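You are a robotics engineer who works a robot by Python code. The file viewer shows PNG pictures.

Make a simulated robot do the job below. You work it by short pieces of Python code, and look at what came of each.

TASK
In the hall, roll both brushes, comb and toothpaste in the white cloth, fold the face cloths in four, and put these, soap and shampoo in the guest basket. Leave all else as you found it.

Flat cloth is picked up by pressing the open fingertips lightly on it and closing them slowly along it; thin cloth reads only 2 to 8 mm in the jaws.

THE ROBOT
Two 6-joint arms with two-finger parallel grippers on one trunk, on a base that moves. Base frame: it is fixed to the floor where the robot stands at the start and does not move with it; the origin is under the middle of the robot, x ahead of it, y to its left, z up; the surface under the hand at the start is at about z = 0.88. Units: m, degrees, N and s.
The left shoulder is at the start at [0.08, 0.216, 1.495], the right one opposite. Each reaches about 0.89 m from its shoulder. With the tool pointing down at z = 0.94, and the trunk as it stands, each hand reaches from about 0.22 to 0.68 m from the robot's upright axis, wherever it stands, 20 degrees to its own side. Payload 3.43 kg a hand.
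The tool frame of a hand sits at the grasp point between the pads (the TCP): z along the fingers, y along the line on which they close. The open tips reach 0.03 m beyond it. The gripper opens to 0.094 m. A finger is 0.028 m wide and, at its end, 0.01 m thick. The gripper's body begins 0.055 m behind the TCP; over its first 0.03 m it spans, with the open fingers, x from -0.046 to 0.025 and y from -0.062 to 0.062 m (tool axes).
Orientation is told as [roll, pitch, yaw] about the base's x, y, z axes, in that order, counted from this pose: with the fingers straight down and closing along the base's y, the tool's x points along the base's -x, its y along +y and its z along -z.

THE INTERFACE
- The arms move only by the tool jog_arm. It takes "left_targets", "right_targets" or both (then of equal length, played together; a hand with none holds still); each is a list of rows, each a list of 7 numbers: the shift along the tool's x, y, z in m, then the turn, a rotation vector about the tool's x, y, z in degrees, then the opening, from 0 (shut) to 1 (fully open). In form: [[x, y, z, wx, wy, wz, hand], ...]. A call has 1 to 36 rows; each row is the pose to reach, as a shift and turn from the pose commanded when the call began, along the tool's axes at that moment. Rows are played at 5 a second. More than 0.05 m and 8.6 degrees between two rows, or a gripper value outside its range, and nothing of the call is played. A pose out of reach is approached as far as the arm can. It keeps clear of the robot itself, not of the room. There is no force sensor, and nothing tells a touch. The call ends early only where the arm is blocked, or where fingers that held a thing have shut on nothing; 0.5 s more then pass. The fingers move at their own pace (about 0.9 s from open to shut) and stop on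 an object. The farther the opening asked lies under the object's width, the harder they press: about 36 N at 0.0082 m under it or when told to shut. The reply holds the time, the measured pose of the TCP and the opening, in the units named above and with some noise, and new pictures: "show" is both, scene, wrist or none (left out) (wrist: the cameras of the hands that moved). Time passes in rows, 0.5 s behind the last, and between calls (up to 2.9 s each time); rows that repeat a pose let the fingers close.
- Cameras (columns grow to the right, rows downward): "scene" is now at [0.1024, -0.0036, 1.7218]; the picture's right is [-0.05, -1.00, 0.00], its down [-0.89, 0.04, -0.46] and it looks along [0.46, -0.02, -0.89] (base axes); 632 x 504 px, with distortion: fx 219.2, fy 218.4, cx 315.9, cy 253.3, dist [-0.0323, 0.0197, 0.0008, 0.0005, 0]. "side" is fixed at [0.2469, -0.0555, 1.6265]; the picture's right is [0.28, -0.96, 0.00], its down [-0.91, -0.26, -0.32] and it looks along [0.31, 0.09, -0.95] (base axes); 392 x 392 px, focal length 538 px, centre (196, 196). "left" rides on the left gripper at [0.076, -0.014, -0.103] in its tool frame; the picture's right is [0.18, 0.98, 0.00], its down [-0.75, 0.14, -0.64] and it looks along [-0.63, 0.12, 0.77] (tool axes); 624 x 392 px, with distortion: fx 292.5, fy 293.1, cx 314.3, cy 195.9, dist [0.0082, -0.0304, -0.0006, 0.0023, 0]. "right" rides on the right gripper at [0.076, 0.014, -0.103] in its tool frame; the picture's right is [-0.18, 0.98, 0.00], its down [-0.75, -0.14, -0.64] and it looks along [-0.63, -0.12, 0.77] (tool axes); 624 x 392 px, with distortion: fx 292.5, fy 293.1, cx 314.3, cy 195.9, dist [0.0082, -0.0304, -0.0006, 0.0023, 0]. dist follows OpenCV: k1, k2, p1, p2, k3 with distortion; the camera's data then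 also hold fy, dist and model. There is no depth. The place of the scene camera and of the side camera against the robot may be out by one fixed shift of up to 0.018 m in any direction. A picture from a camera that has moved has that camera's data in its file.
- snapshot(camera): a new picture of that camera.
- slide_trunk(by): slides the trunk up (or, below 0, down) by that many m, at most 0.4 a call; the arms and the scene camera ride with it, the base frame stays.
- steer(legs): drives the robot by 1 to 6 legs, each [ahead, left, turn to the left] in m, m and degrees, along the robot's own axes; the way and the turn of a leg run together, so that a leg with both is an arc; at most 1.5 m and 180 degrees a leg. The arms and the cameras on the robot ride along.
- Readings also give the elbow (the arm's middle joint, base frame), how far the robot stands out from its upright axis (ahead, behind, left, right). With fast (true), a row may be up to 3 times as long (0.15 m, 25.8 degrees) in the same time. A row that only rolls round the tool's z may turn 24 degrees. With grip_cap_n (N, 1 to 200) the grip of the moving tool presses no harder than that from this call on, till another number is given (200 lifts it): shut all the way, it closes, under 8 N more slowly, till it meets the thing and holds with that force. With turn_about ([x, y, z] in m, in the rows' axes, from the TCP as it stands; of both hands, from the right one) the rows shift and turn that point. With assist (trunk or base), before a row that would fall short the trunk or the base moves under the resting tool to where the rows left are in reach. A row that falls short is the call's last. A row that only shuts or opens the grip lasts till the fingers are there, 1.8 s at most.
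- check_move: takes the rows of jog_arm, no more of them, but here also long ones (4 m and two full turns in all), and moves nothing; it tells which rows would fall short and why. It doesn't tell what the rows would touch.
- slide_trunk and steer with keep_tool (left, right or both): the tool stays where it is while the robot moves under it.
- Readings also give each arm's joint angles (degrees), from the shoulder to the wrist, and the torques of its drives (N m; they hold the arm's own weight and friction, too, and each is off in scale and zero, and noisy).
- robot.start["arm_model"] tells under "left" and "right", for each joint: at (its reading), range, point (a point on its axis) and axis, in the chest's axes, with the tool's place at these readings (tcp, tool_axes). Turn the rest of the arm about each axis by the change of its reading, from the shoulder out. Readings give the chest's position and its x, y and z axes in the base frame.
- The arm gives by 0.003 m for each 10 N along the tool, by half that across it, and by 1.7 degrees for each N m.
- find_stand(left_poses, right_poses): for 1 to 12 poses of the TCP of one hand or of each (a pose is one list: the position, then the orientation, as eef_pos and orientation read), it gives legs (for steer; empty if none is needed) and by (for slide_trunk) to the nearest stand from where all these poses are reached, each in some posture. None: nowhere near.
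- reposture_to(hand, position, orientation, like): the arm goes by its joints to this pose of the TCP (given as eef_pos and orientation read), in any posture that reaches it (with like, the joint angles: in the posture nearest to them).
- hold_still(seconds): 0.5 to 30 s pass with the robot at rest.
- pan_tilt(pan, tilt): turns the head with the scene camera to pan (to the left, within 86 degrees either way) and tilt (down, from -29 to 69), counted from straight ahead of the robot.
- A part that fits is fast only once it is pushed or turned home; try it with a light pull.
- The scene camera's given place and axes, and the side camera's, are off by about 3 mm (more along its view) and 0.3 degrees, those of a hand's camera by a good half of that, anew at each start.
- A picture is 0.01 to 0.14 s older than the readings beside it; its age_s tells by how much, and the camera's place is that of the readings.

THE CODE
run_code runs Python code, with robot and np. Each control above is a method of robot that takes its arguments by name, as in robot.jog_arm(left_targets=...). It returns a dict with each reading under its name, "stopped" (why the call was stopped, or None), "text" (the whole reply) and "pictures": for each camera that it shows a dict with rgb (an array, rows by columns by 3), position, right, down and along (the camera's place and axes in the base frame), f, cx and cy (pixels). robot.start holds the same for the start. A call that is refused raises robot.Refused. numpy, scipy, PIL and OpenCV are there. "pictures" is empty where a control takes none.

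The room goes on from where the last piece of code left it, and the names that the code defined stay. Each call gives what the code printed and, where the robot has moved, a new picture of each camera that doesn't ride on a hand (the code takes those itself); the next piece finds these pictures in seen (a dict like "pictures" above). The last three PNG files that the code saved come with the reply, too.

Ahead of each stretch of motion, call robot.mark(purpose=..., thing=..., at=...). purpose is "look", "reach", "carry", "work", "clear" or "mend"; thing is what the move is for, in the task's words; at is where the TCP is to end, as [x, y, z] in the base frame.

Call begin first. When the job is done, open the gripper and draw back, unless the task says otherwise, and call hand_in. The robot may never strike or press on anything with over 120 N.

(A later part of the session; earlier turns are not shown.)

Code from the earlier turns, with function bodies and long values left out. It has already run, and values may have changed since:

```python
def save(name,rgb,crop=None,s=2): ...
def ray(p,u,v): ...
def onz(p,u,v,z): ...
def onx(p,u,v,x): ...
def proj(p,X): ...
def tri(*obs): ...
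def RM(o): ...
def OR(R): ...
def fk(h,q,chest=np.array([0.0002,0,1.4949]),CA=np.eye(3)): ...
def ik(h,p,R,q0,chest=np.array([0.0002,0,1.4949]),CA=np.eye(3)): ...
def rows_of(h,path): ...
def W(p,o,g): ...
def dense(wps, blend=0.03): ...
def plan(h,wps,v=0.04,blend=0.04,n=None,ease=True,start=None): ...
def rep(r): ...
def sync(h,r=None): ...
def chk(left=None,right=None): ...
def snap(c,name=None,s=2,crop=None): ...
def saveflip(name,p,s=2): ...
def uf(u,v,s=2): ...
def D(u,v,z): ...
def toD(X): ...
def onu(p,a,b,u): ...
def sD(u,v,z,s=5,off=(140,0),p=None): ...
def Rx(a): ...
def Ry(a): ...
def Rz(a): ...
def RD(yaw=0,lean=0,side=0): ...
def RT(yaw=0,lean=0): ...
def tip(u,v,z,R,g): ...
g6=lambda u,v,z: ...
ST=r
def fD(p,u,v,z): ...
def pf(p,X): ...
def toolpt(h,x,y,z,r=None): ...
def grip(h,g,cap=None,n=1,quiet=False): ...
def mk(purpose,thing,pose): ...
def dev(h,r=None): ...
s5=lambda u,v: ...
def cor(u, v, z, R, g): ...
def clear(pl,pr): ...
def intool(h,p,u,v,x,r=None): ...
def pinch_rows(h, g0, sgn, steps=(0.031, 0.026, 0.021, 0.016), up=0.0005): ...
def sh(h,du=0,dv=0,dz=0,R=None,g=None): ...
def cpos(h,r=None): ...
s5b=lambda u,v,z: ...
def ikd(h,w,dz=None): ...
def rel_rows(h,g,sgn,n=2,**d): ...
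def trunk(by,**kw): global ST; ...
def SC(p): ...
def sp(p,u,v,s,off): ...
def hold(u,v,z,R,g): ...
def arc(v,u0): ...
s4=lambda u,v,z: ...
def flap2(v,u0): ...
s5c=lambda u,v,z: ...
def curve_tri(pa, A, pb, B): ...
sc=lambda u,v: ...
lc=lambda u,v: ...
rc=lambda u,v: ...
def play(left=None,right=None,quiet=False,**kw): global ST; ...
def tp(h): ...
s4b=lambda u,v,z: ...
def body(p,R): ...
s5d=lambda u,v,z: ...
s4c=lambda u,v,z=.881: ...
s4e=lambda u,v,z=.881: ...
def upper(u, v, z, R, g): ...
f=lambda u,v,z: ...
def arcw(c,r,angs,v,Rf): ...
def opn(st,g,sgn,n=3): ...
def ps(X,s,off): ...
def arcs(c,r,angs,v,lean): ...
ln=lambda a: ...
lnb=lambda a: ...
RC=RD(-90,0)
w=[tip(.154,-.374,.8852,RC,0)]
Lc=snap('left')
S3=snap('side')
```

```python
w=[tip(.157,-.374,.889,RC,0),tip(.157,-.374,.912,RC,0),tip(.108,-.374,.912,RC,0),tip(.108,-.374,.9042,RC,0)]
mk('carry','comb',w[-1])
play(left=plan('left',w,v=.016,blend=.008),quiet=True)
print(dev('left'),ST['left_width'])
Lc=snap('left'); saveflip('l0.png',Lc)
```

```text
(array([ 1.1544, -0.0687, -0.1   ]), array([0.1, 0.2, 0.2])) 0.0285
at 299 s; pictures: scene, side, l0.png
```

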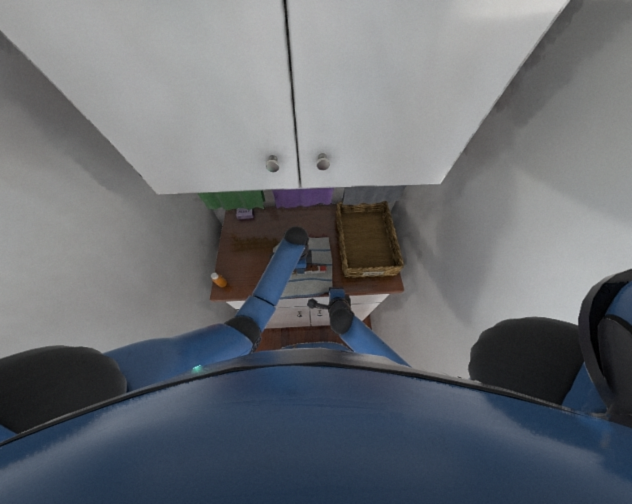

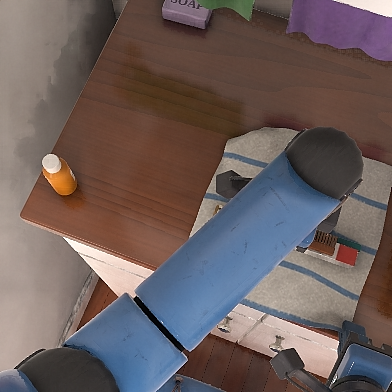

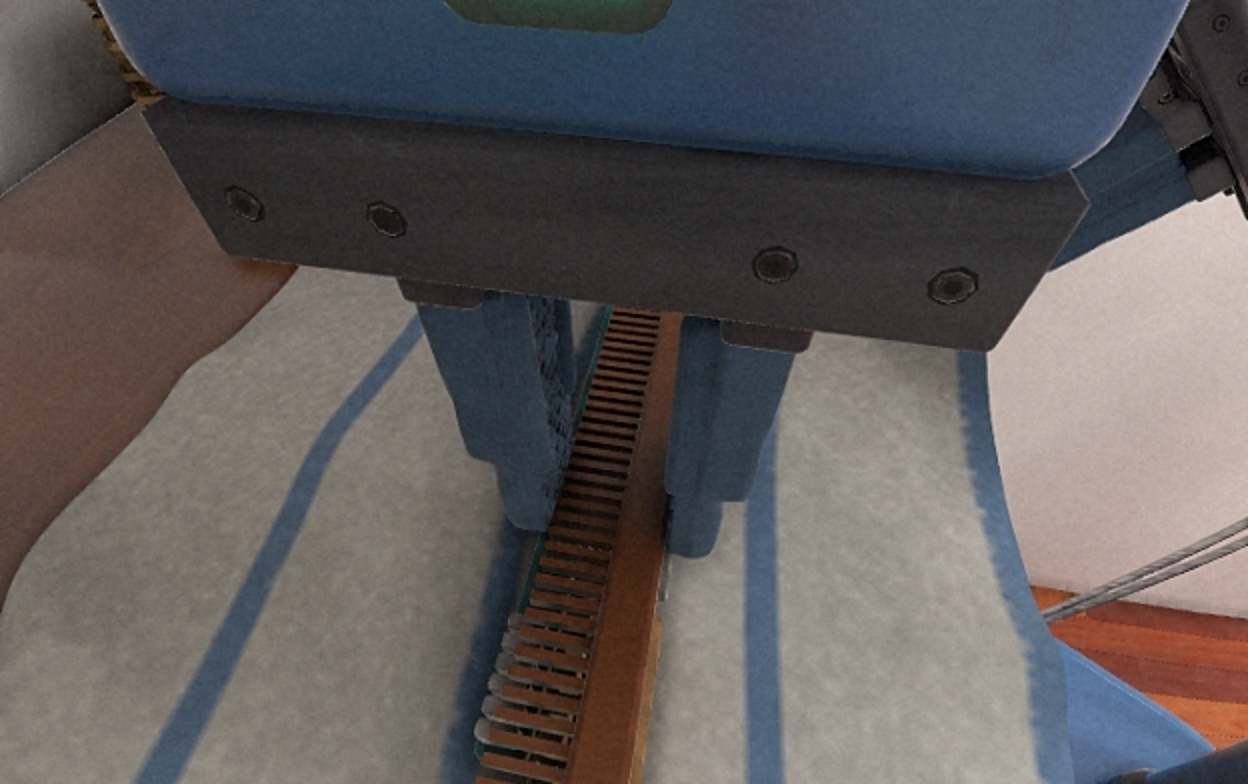

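```python
RH=RD(-88,40)
mk('clear','comb',sh('left',dz=.02))
grip('left',.04,cap=25,n=1,quiet=True)
w=[sh('left',dz=.022),upper(.06,-.32,.93,RD(-89,20),.04),upper(.012,-.274,.898,RH,.04)]
mk('reach','white cloth',w[-1])
play(left=plan('left',w,v=.035,blend=.02),quiet=True)
print(dev('left'),ST['left_width'])
Lc=snap('left'); saveflip('l0.png',Lc); S3=snap('side'); save('side.png',S3['rgb'],(160,100,392,350),4)
```

```text
(array([ 0.2252,  0.0476, -0.5334]), array([-0. , -0. ,  0.2])) 0.0402
at 302 s; pictures: scene, side, l0.png, side.png
```

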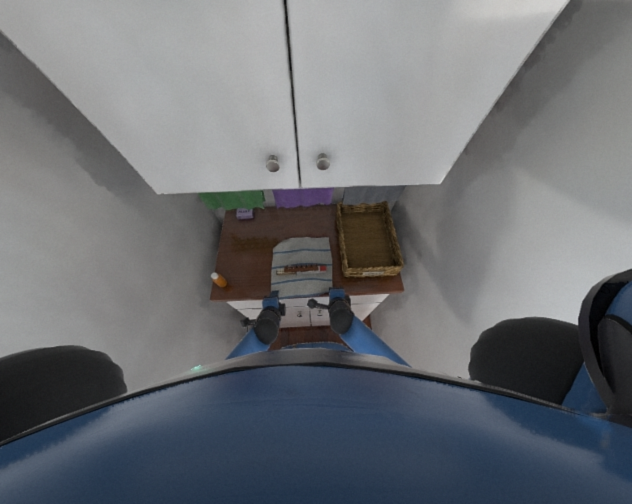

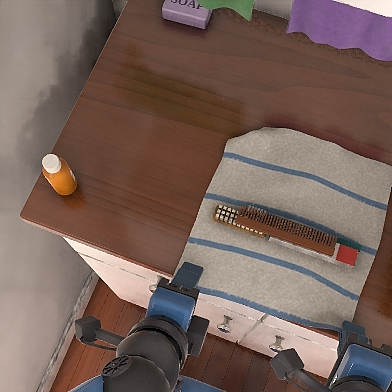

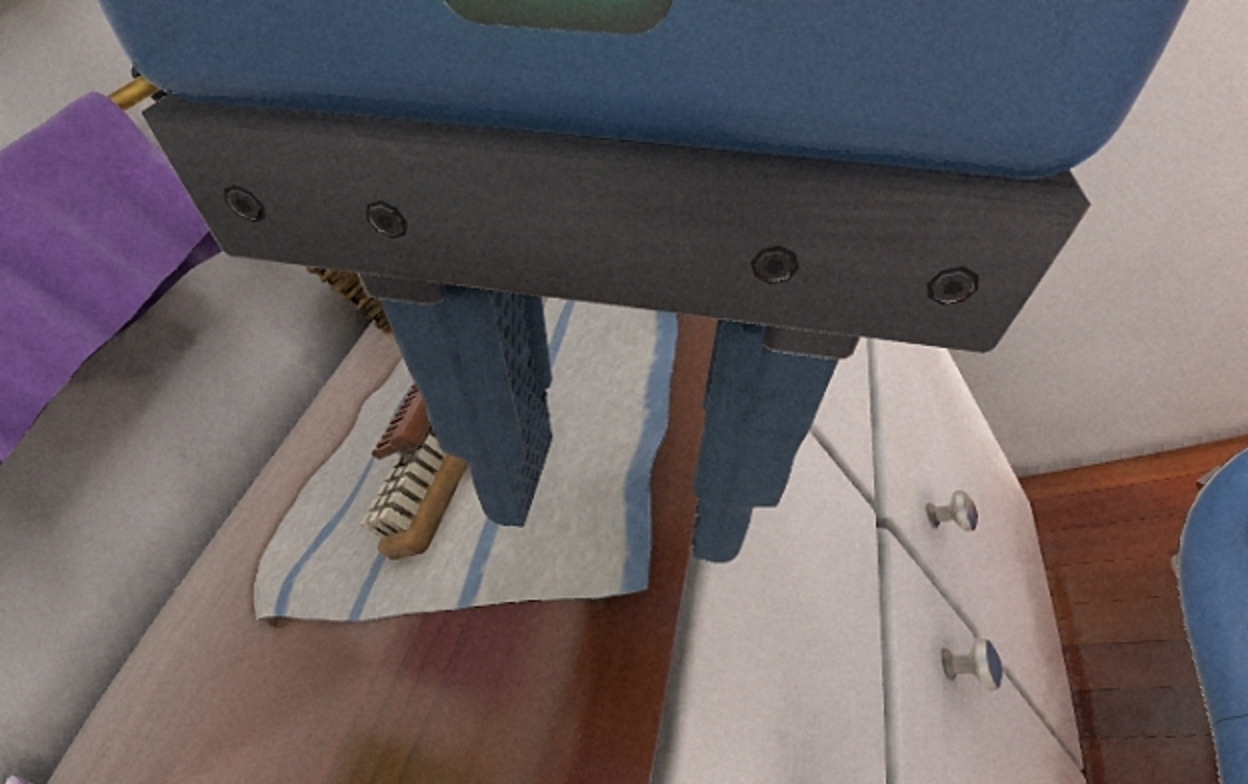

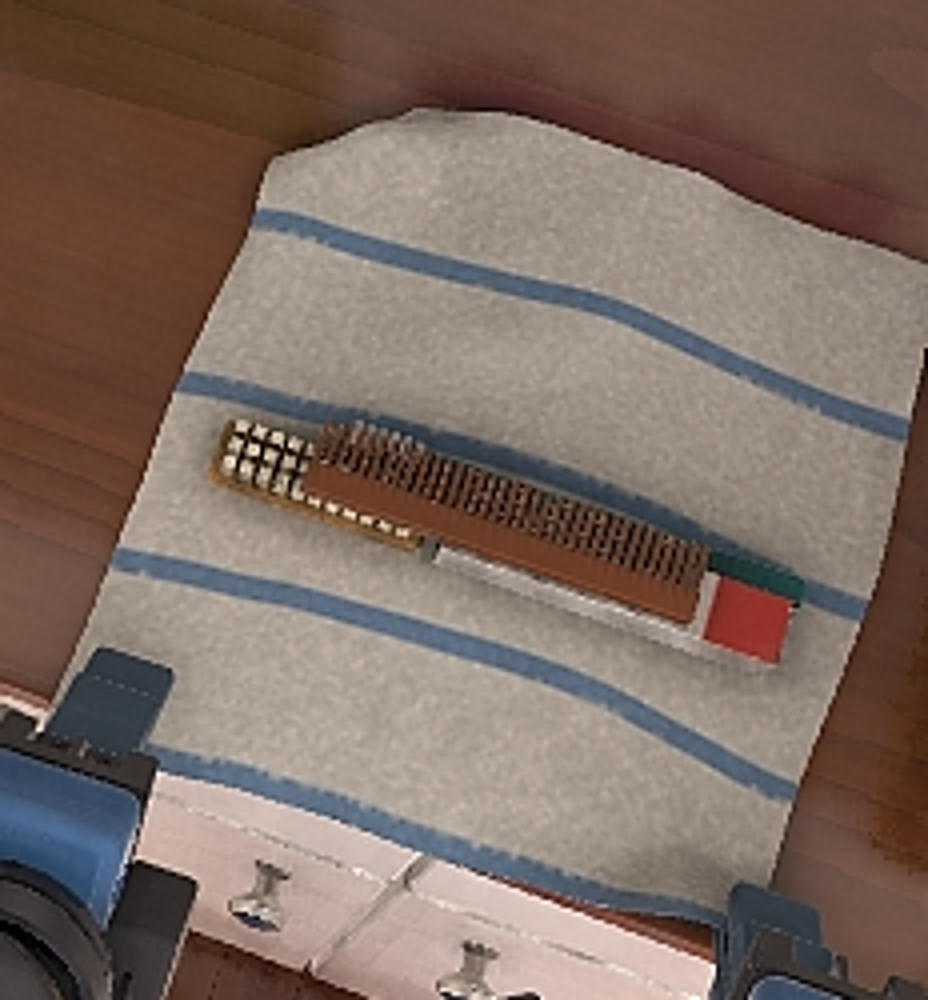

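```python
for n,(a,b,z) in dict(corner=(647,590,.881),hem2=(652,480,.881),hem3=(668,410,.881),s1=(466,606,.881),s2=(355,619,.881),s3=(277,616,.881),edge=(578,700,.88)).items():
    print(n,fD(Lc,a,b,z).round(4))
print([s4e(*q) for q in [(150,768),(300,813),(450,862),(600,903),(118,560),(790,792),(180,381),(862,607)]])
```

```text
corner [-0.0162 -0.2483  0.881 ]
hem2 [-0.0106 -0.278   0.881 ]
hem3 [-0.0108 -0.3013  0.881 ]
s1 [ 0.0511 -0.2491  0.881 ]
s2 [ 0.1176 -0.2485  0.881 ]
s3 [ 0.1953 -0.2535  0.881 ]
edge [-0.0024 -0.2259  0.88  ]
[array([-0.0135, -0.2876,  0.881 ]), array([-0.01  , -0.3411,  0.881 ]), array([-0.0078, -0.3943,  0.881 ]), array([-0.0031, -0.4459,  0.881 ]), array([ 0.0517, -0.2512,  0.881 ]), array([ 0.0555, -0.4965,  0.881 ]), array([ 0.1227, -0.2487,  0.881 ]), array([ 0.1274, -0.5036,  0.881 ])]
at 302 s; pictures: none, as the robot has not moved
```

```python
v=-.269
w=[upper(.007,v,.8785,RH,.04),upper(.003,v,.8785,RH,.04)]
mk('reach','white cloth',upper(-.001,v,.8825,RH,0))
rows=plan('left',w,n=4,blend=.002)
rows+=[upper(.003,v,.8785,RH,g) for g in (.032,.024,.017,.012)]+[upper(.003,v,.879,RH,.012),upper(-.001,v,.8825,RH,.003)]
p=rows[-1]; rows+=[(p[0],p[1],0)]*2
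play(left=rows,quiet=True)
print(dev('left'),ST['left_width'],tp('left'))
Lc=snap('left'); saveflip('l0.png',Lc); S3=snap('side'); save('side.png',S3['rgb'],(160,100,392,350),4)
```

```text
(array([ 0.7812, -0.4547,  1.9823]), array([-0. , -0.4, -0.2])) 0.0027 [-0.0021 -0.2691  0.8815]
at 306 s; pictures: scene, side, l0.png, side.png
```

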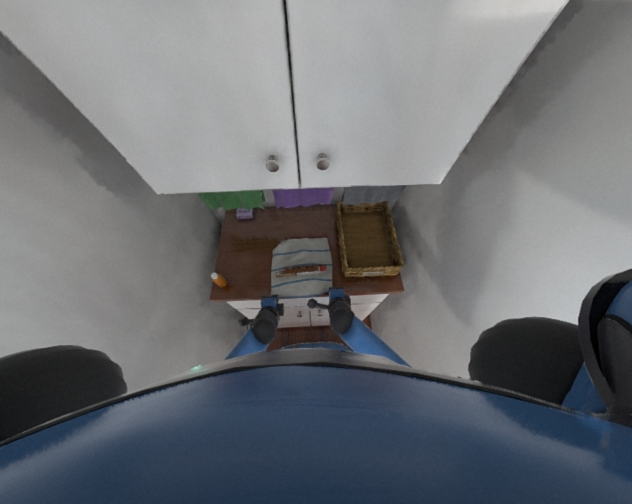

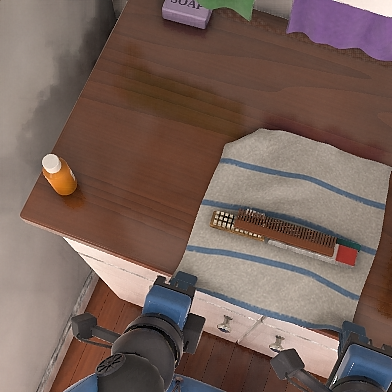

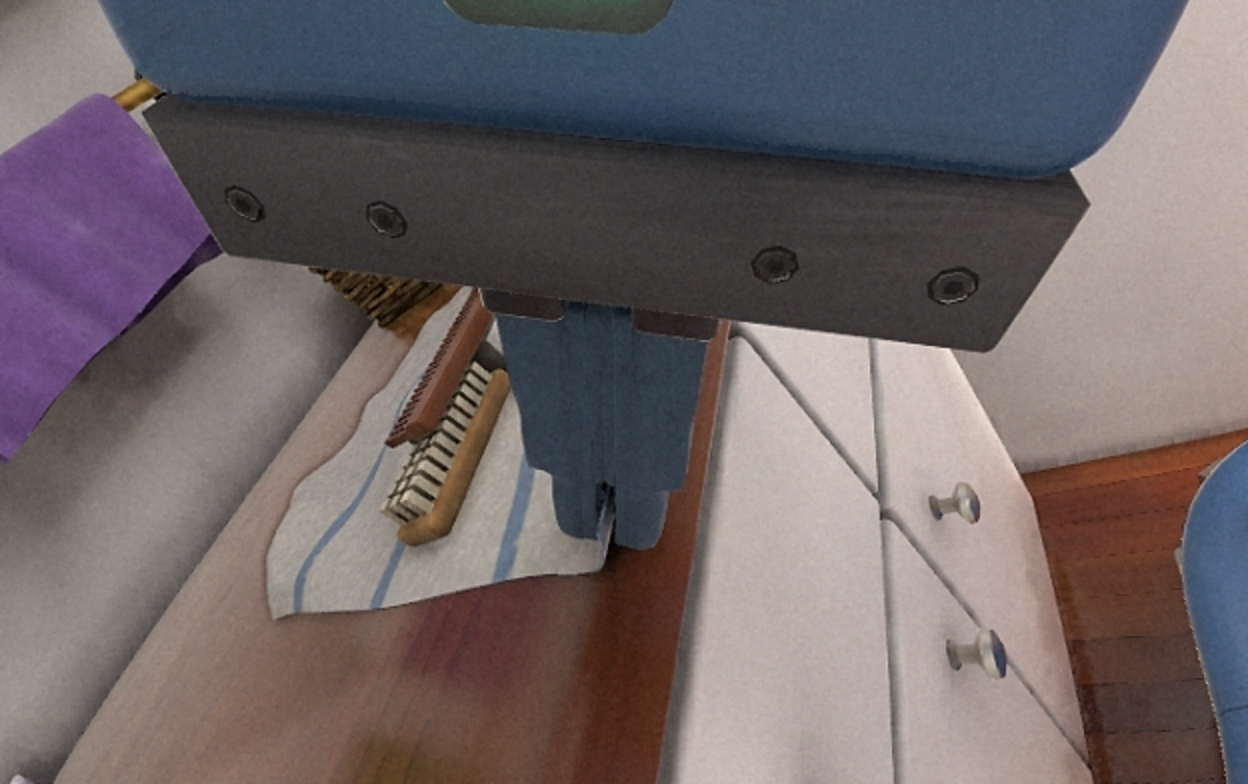

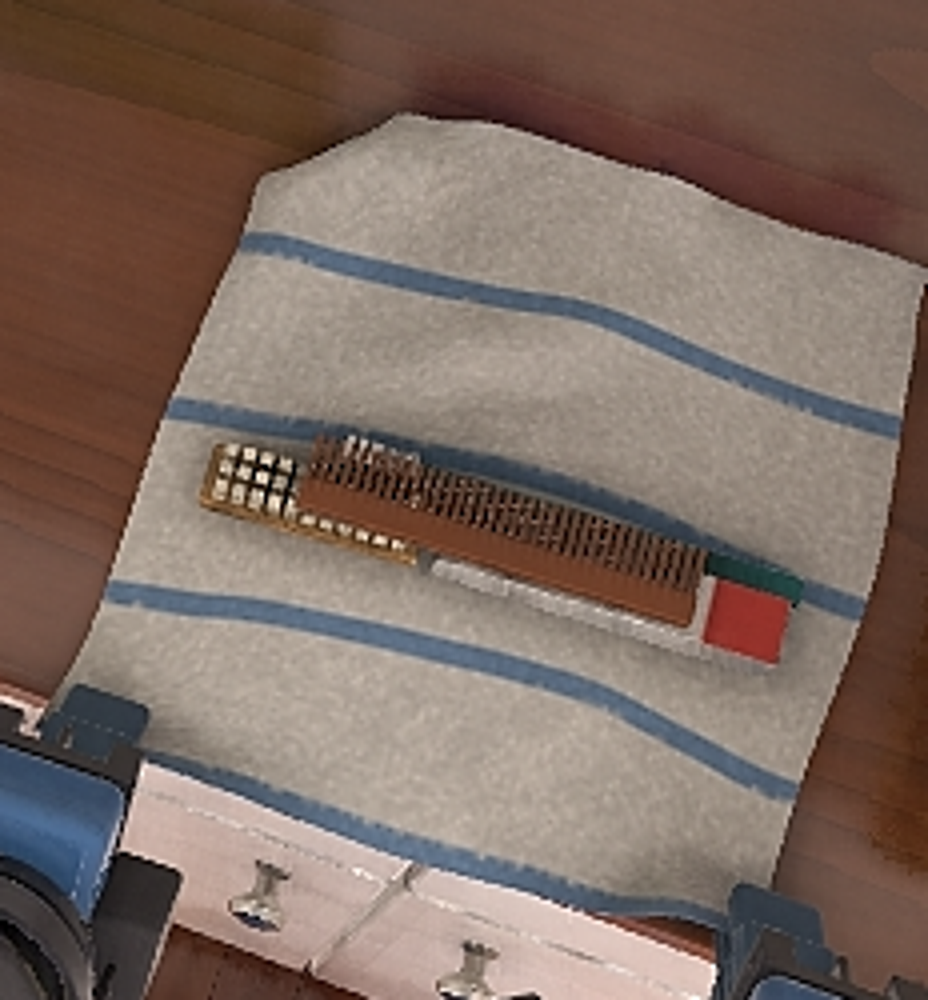

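```python
for n,q in dict(br_nl=(200,503,.888),br_fl=(218,447,.889),br_nr=(413,563,.888),comb_nl=(297,510,.907),comb_fl=(318,438,.907),comb_nr=(690,626,.907),comb_fr=(708,551,.907),cart_nr=(778,662,.902),tb_r=(803,580,.888),s1l=(108,591),s1m=(450,655),s1r=(792,793),s2l=(170,408),s2m=(520,474),s2r=(862,607)).items(): print(n,s4e(*q))
for n,(a,b,z) in dict(s1=(502,582,.881),s2=(377,606,.881),br_nl=(440,538,.884),br_fl=(403,543,.884),corner=(600,570,.881)).items():
    print(n,fD(Lc,a,b,z).round(4))
```

```text
br_nl [ 0.0798 -0.2719  0.888 ]
br_fl [ 0.1013 -0.2709  0.889 ]
br_nr [ 0.0853 -0.3497  0.888 ]
comb_nl [ 0.0839 -0.3056  0.907 ]
comb_fl [ 0.1112 -0.304   0.907 ]
comb_nr [ 0.0919 -0.4443  0.907 ]
comb_fr [ 0.1194 -0.4429  0.907 ]
cart_nr [ 0.0918 -0.4766  0.902 ]
tb_r [ 0.1273 -0.4801  0.888 ]
s1l [ 0.0399 -0.2519  0.881 ]
s1m [ 0.0603 -0.3724  0.881 ]
s1r [ 0.0554 -0.4973  0.881 ]
s2l [ 0.1116 -0.2489  0.881 ]
s2m [ 0.1321 -0.3759  0.881 ]
s2r [ 0.1274 -0.5036  0.881 ]
s1 [ 0.0392 -0.2499  0.881 ]
s2 [ 0.1077 -0.2481  0.881 ]
br_nl [ 0.0791 -0.2681  0.884 ]
br_fl [ 0.1045 -0.2701  0.884 ]
corner [ 0.0012 -0.249   0.881 ]
at 306 s; pictures: none, as the robot has not moved
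```

```python
P=[(-.067,.913,36),(-.041,.941,23),(-.006,.953,8),(.025,.946,-6),(.046,.926,-18),(.054,.904,-25),(.053,.8895,-25)]
wl=[tip(.079+a,-.269,z,RD(-88,l),0) for a,z,l in P]
wr=[tip(.092+a,-.498,z,RD(-89,l,-min(9,3*(i+1))),0) for i,(a,z,l) in enumerate(P)]
pl=plan('left',wl,n=17,blend=.01); pr=plan('right',wr,n=17,blend=.01)
print(len(pl),len(pr)); chk(pl,pr); print(clear(pl,pr))
for a,b in zip(pl,pr):
    ta,tb=toD(a[0]+.03*a[1][:,2]),toD(b[0]+.03*b[1][:,2]); print(ta.round(3),tb.round(3),body(*b[:2])[:,1].min())
```

```text
17 17
17 rows; every row is in reach
[0.107 0.102 0.099 0.097 0.095 0.093 0.09  0.088 0.088 0.088 0.088 0.088 0.089 0.09  0.09  0.091 0.091]
[ 0.002 -0.269  0.892] [ 0.017 -0.498  0.903] -0.544
[ 0.012 -0.269  0.912] [ 0.027 -0.498  0.915] -0.543
[ 0.021 -0.269  0.922] [ 0.035 -0.498  0.924] -0.541
[ 0.03  -0.269  0.932] [ 0.044 -0.498  0.933] -0.54
[ 0.039 -0.269  0.941] [ 0.053 -0.498  0.942] -0.538
[ 0.049 -0.269  0.945] [ 0.063 -0.498  0.945] -0.537
[ 0.06  -0.269  0.948] [ 0.073 -0.498  0.948] -0.535
[ 0.07  -0.269  0.952] [ 0.084 -0.498  0.952] -0.533
[ 0.08  -0.269  0.951] [ 0.094 -0.498  0.951] -0.532
[ 0.09  -0.269  0.949] [ 0.103 -0.498  0.949] -0.531
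[ 0.1   -0.269  0.947] [ 0.113 -0.498  0.947] -0.53
[ 0.109 -0.269  0.941] [ 0.122 -0.498  0.941] -0.531
[ 0.117 -0.269  0.934] [ 0.13  -0.498  0.934] -0.532
[ 0.124 -0.269  0.926] [ 0.137 -0.498  0.926] -0.532
[ 0.13  -0.269  0.913] [ 0.143 -0.498  0.913] -0.533
[ 0.133 -0.269  0.899] [ 0.146 -0.498  0.898] -0.534
[ 0.132 -0.269  0.89 ] [ 0.145 -0.498  0.89 ] -0.534
at 306 s; pictures: scene, side
```

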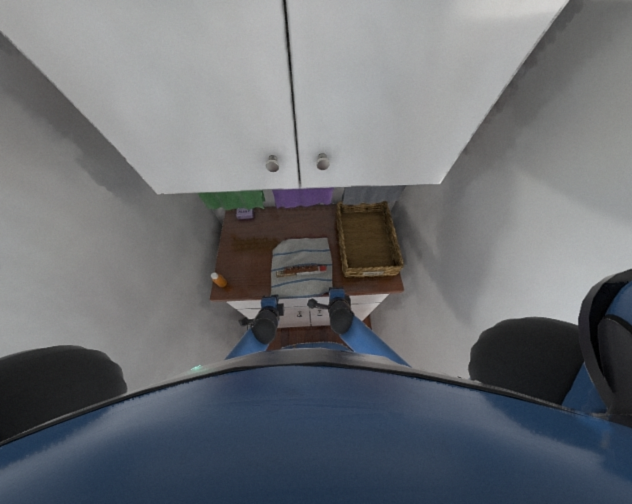

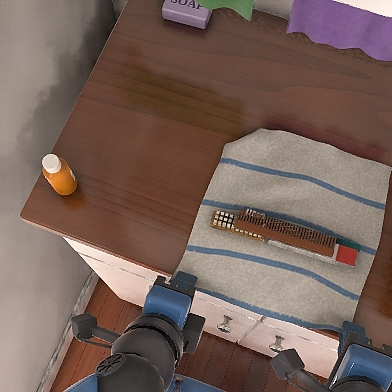

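```python
mk('work','white cloth',pl[-1])
play(left=pl[:14],right=pr[:14],quiet=True)
print(dev('left'),dev('right'),ST['left_width'],ST['right_width'])
Lc=snap('left'); Rc=snap('right'); saveflip('l0.png',Lc); saveflip('r0.png',Rc); S3=snap('side'); save('side.png',S3['rgb'],(160,100,392,350),4)
```

```text
(array([0.2575, 0.2701, 0.0563]), array([ 0.1, -0.1, -0. ])) (array([-0.6551,  0.4831,  2.2825]), array([ 0.3,  0. , -0.2])) 0.002 0.0016
at 309 s; pictures: scene, side, l0.png, r0.png, side.png
```

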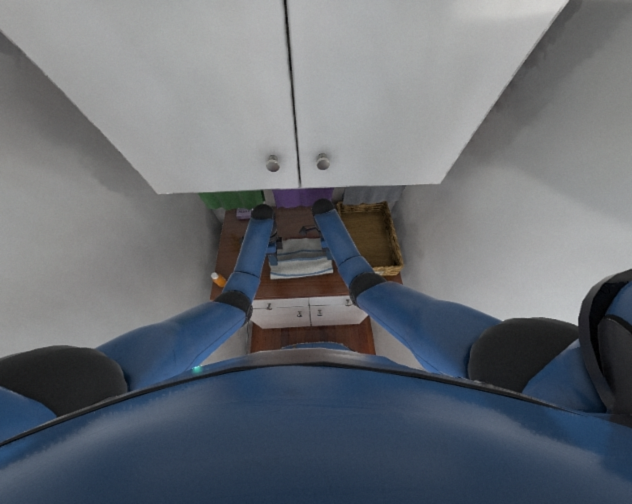

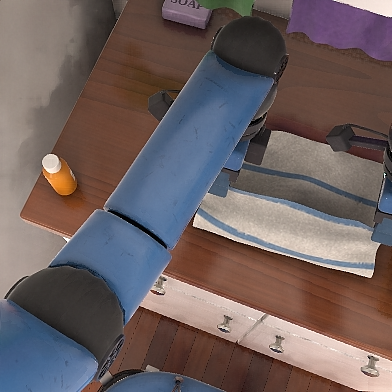

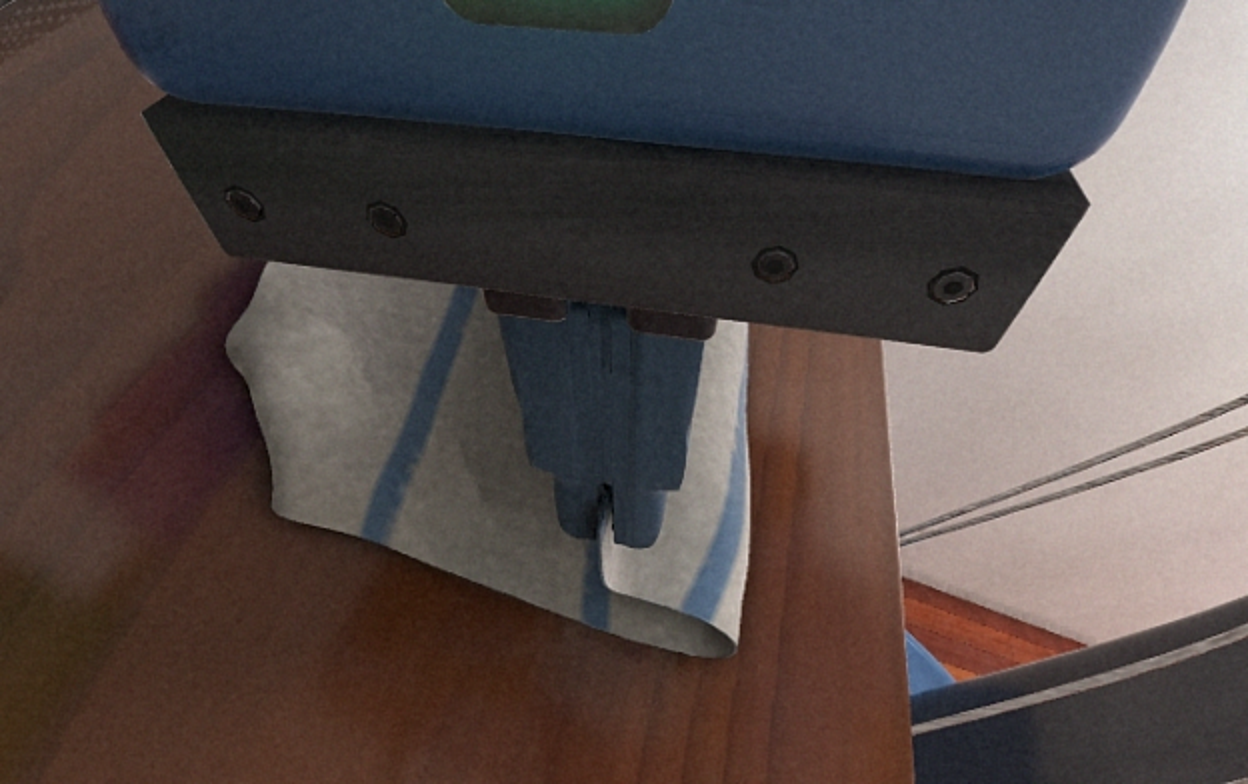

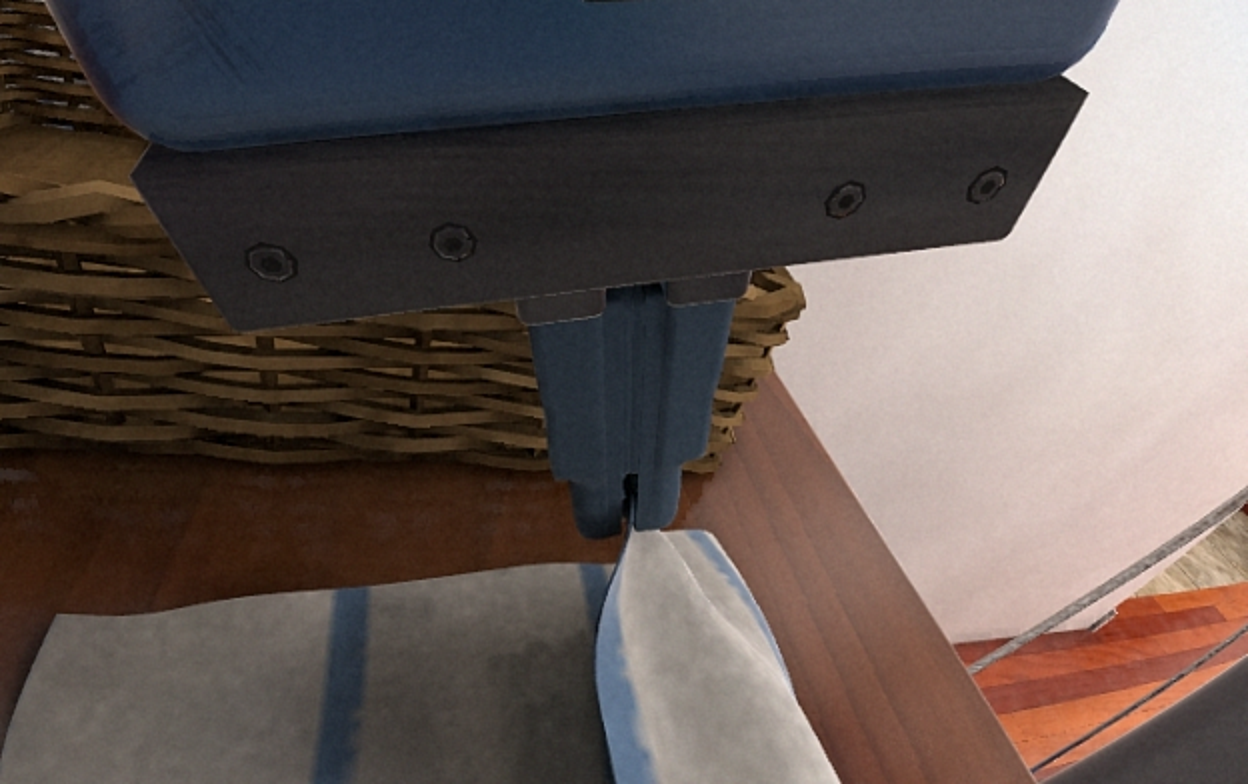

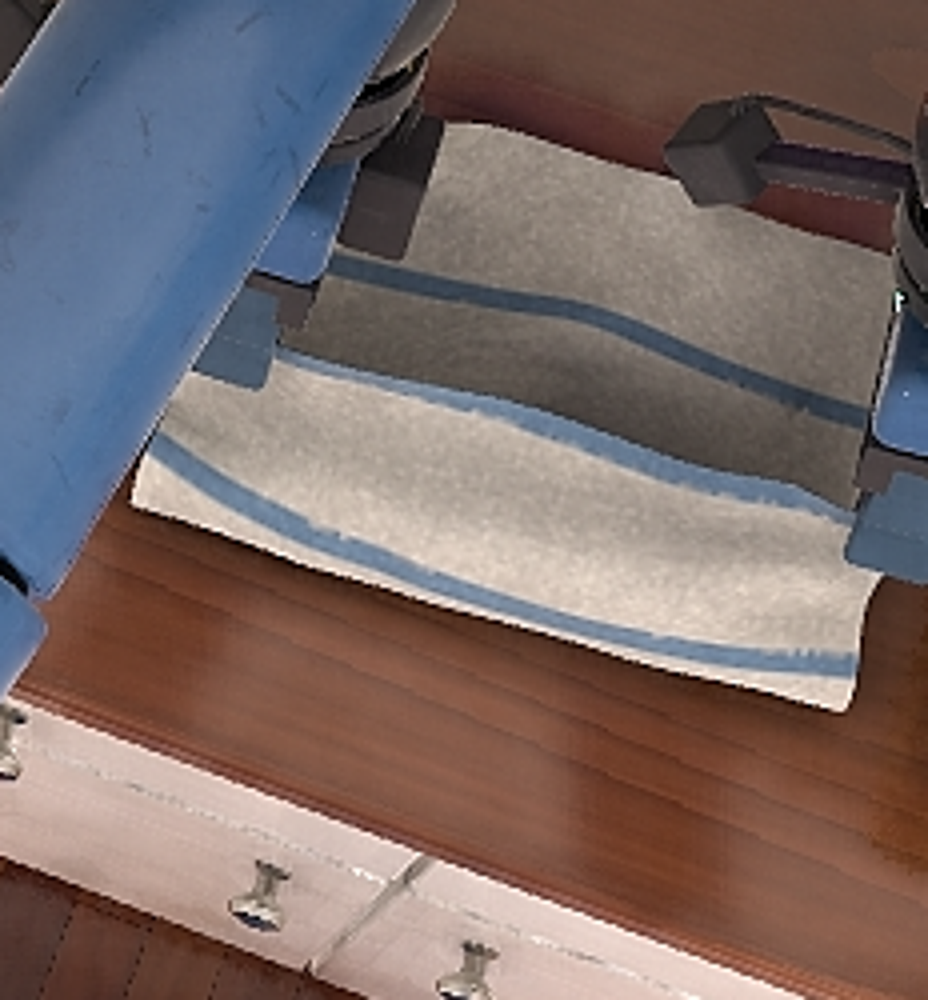

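```python
for n,q in dict(fl=(133,503,.892),fm=(480,614,.892),fr=(845,710,.892),s1l=(160,443,.905),s1m=(480,592,.905),s1r=(850,665,.905),hemm=(520,410,.925),s3m=(570,310,.882),s3r=(860,417,.882)).items(): print(n,s4e(*q))
for n,(a,b,z) in dict(s2=(596,626,.881),fold=(738,645,.892),s1=(693,614,.905),s3=(376,541,.881),farl=(274,514,.883),far2=(227,345,.883)).items():
    print(n,fD(Lc,a,b,z).round(4))
for n,(a,b,z) in dict(s2=(596,565,.881),s3=(350,588,.881),far=(55,616,.881),s1=(705,533,.905)).items():
    print(n,fD(Rc,a,b,z).round(4))
```

```text
fl [ 0.0704 -0.25    0.892 ]
fm [ 0.075  -0.3771  0.892 ]
fr [ 0.0866 -0.5045  0.892 ]
s1l [ 0.0907 -0.2526  0.905 ]
s1m [ 0.0788 -0.3739  0.905 ]
s1r [ 0.0984 -0.4991  0.905 ]
hemm [ 0.139  -0.3662  0.925 ]
s3m [ 0.1987 -0.3744  0.882 ]
s3r [ 0.1956 -0.4852  0.882 ]
s2 [ 0.1129 -0.2491  0.881 ]
fold [ 0.0721 -0.2534  0.892 ]
s1 [ 0.0921 -0.2528  0.905 ]
s3 [ 0.182 -0.252  0.881]
farl [ 0.2101 -0.2494  0.883 ]
far2 [ 0.2525 -0.295   0.883 ]
s2 [ 0.1273 -0.507   0.881 ]
s3 [ 0.1996 -0.5022  0.881 ]
far [ 0.2646 -0.4964  0.881 ]
s1 [ 0.0993 -0.5013  0.905 ]
at 309 s; pictures: none, as the robot has not moved
```

```python
play(left=pl[14:],right=pr[14:],quiet=True)
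print(dev('left'),dev('right'),ST['left_width'],ST['right_width'])
Lc=snap('left'); Rc=snap('right'); saveflip('l0.png',Lc); saveflip('r0.png',Rc); S3=snap('side'); save('side.png',S3['rgb'],(160,100,392,350),4)
```

```text
(array([-0.3005, -0.032 ,  0.7108]), array([-0.2,  0. , -0. ])) (array([-0.5862,  0.9381,  2.0455]), array([ 0.2, -0.1, -0.3])) 0.002 0.0016
at 311 s; pictures: scene, side, l0.png, r0.png, side.png
```

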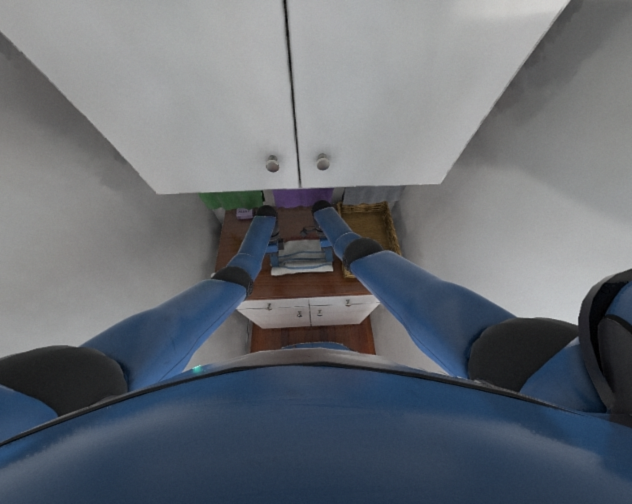

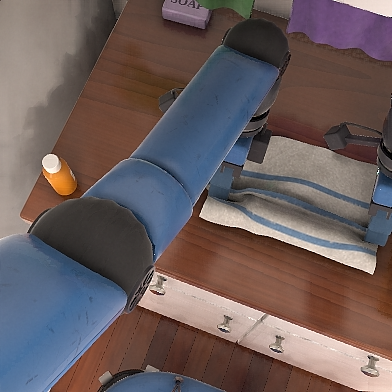

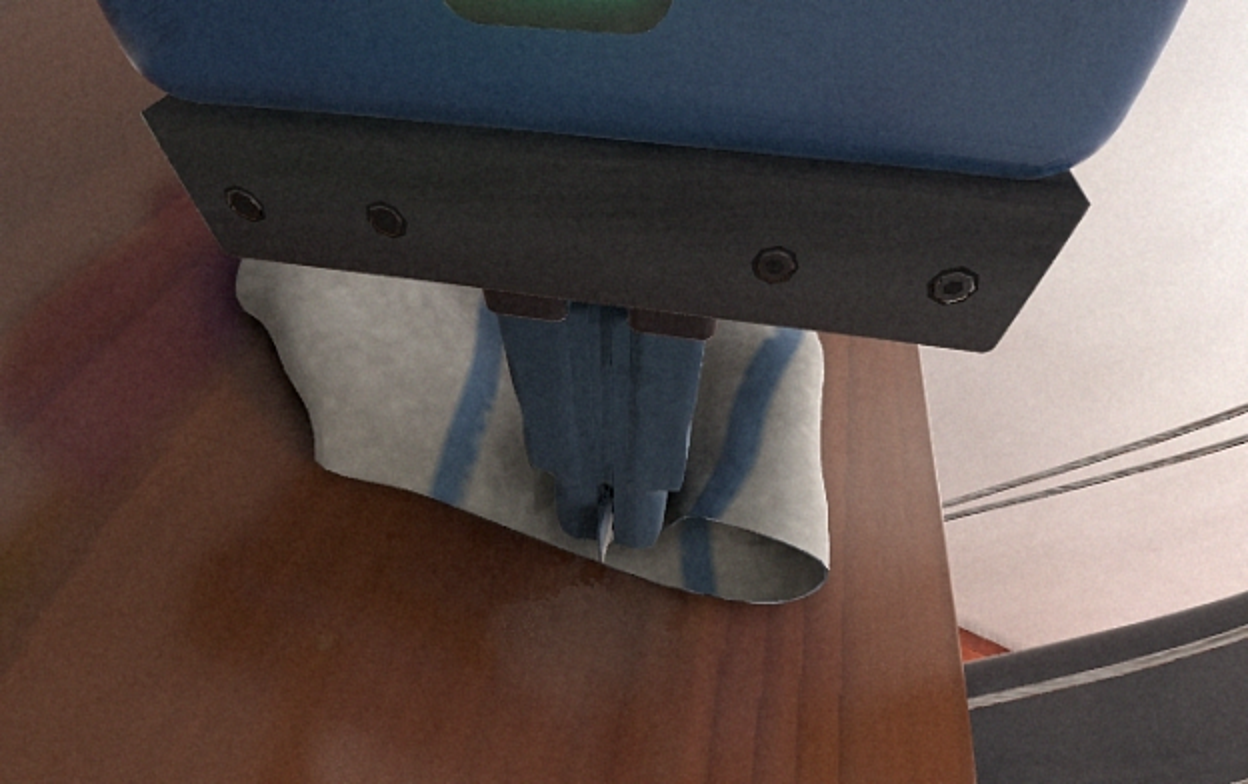

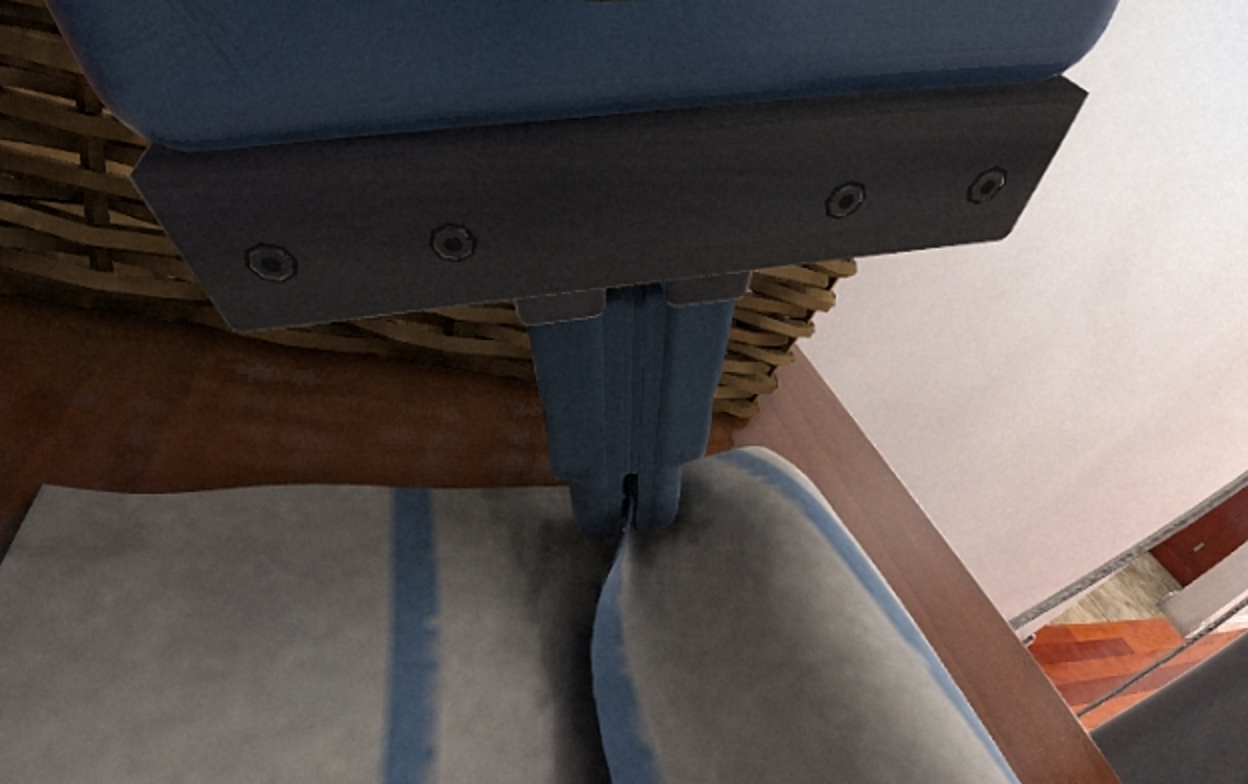

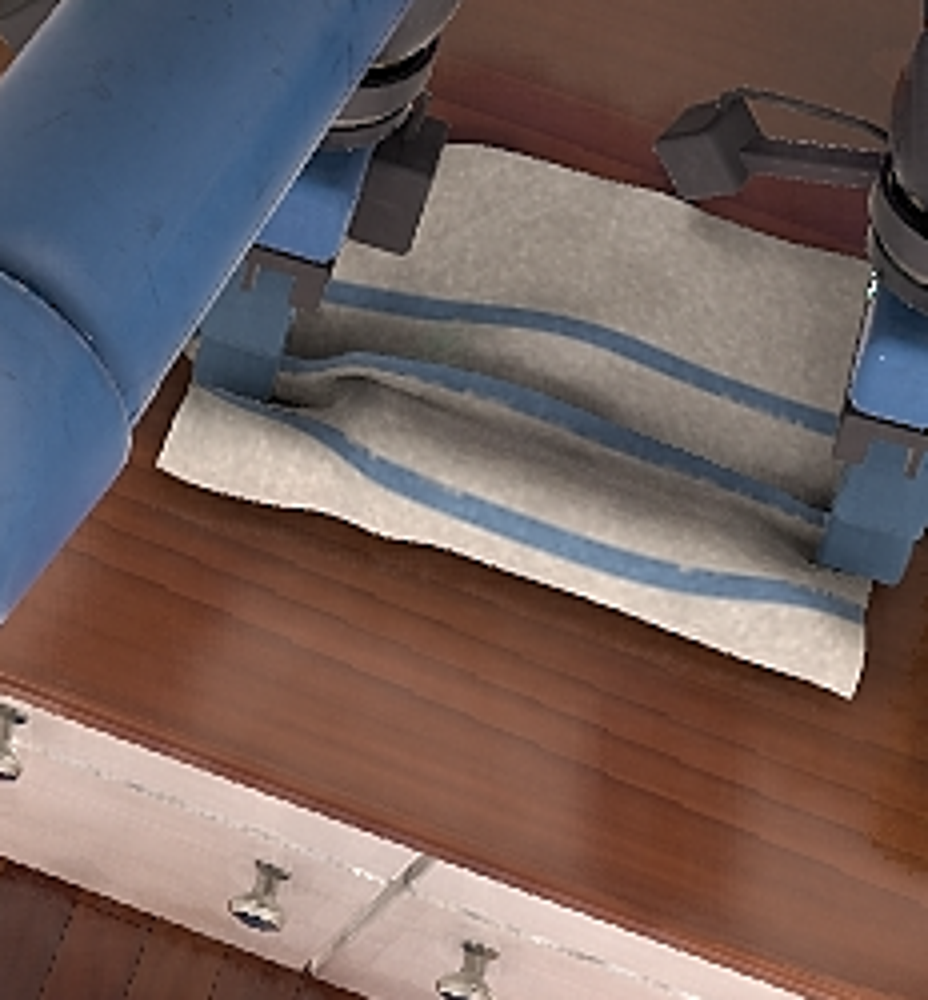

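```python
mk('clear','white cloth',sh('left',du=.02,dz=.03))
grip(['left','right'],.014,n=1,quiet=True)
print(ST['left_width'],ST['right_width'])
Lc=snap('left'); Rc=snap('right'); saveflip('l0.png',Lc); saveflip('r0.png',Rc); S3=snap('side'); save('side.png',S3['rgb'],(160,100,392,350),4)
```

```text
0.014 0.0137
at 312 s; pictures: scene, side, l0.png, r0.png, side.png
```

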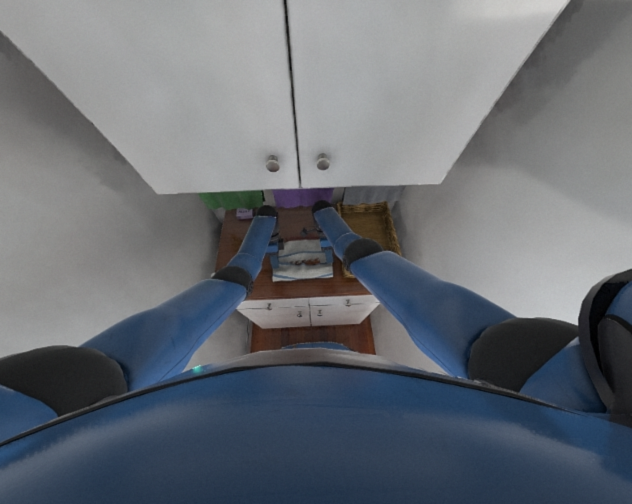

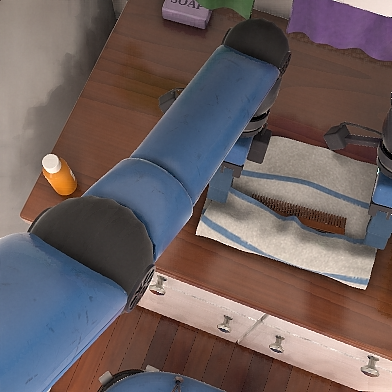

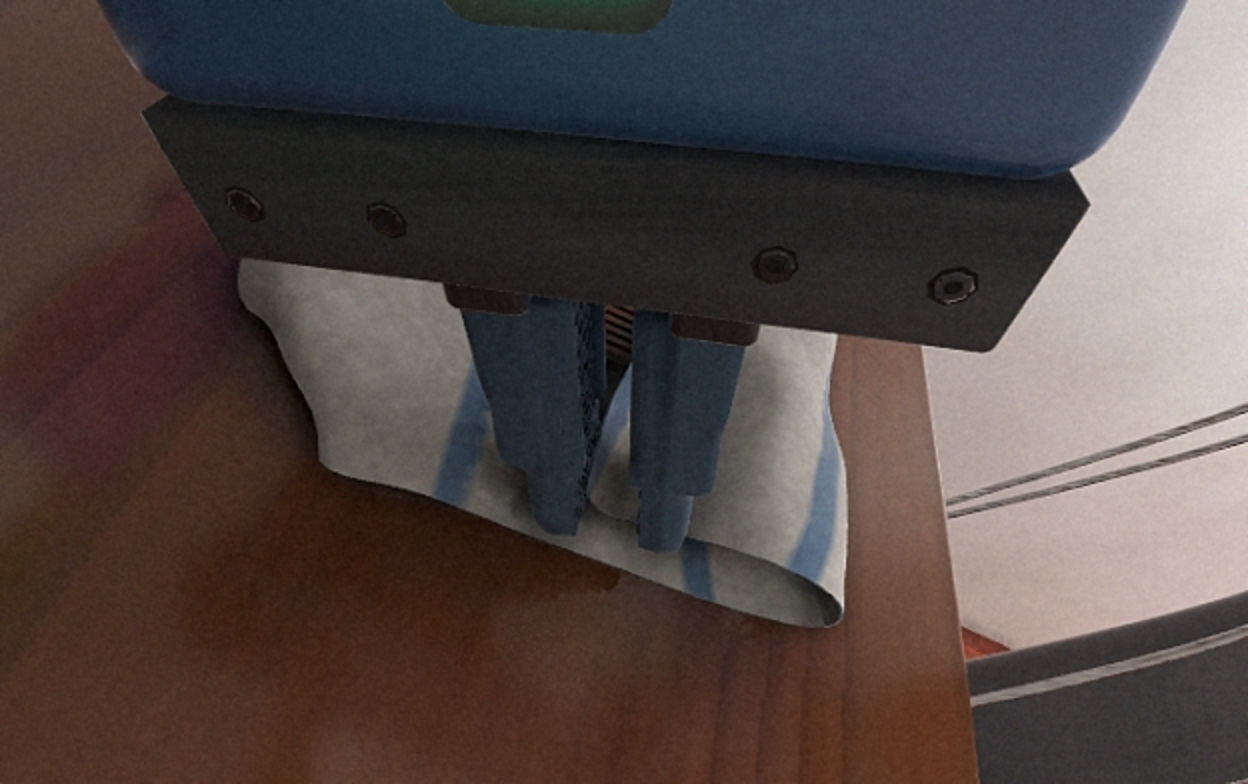

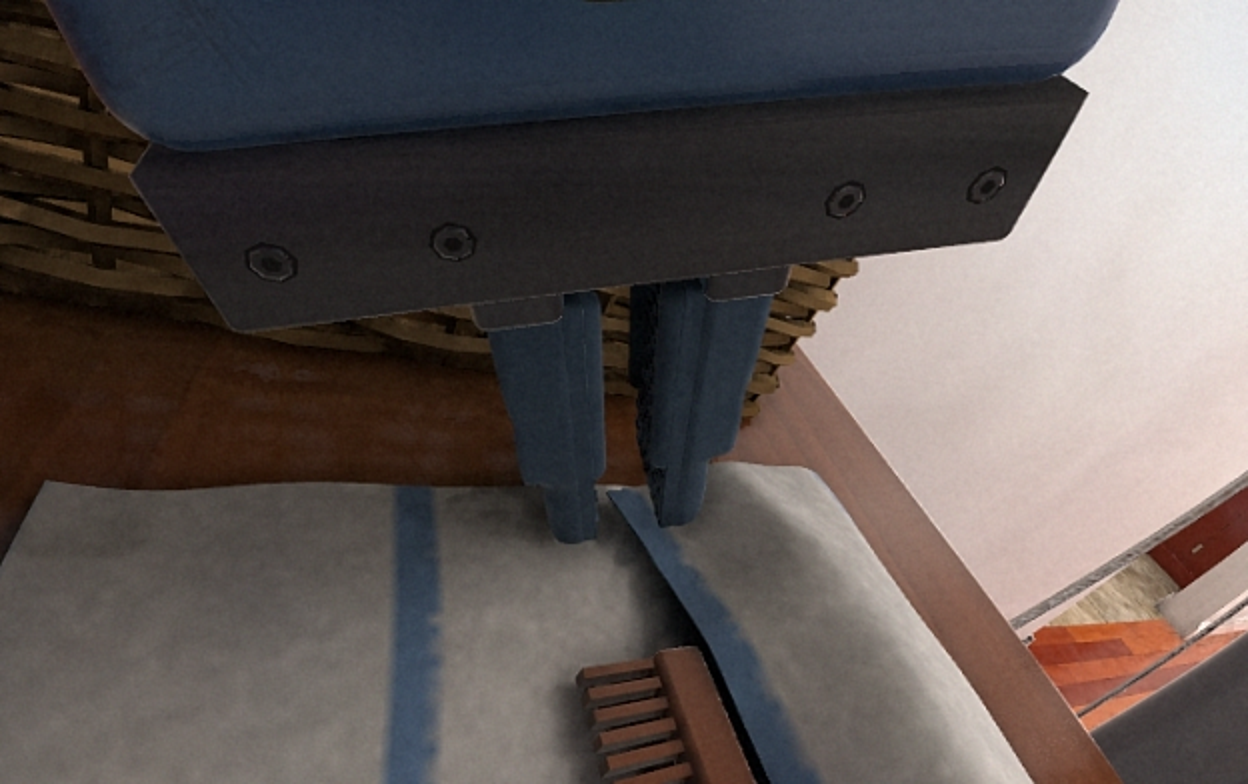

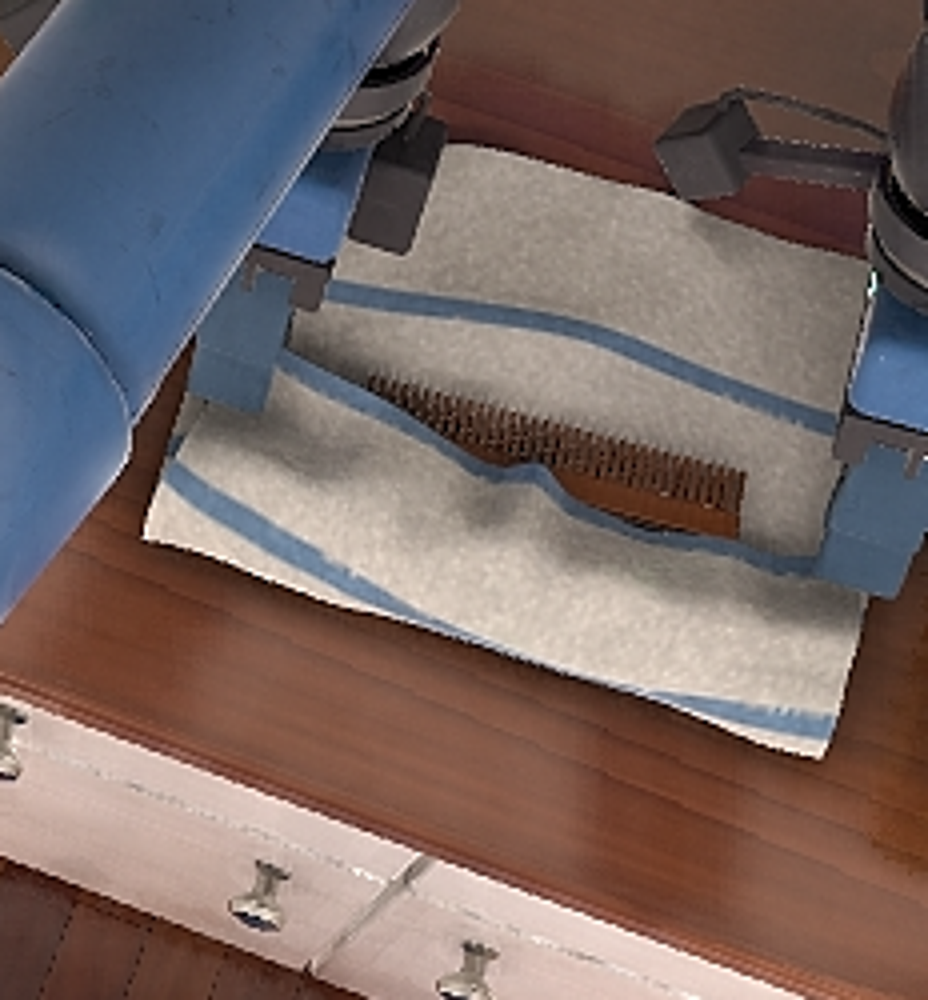

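```python
def t2(P,a,b): 
    return tri([(P,*uf(*a)),sp(S3,b[0],b[1],4,(160,100))])
save('side.png',S3['rgb'],(180,170,392,300),6)
save('scene.png',snap('scene')['rgb'],(250,220,360,300),9)
save('r0.png',np.asarray(Rc['rgb'])[::-1,::-1],(250,200,520,392),4)
```

```text
at 312 s; pictures: side.png, scene.png, r0.png
```

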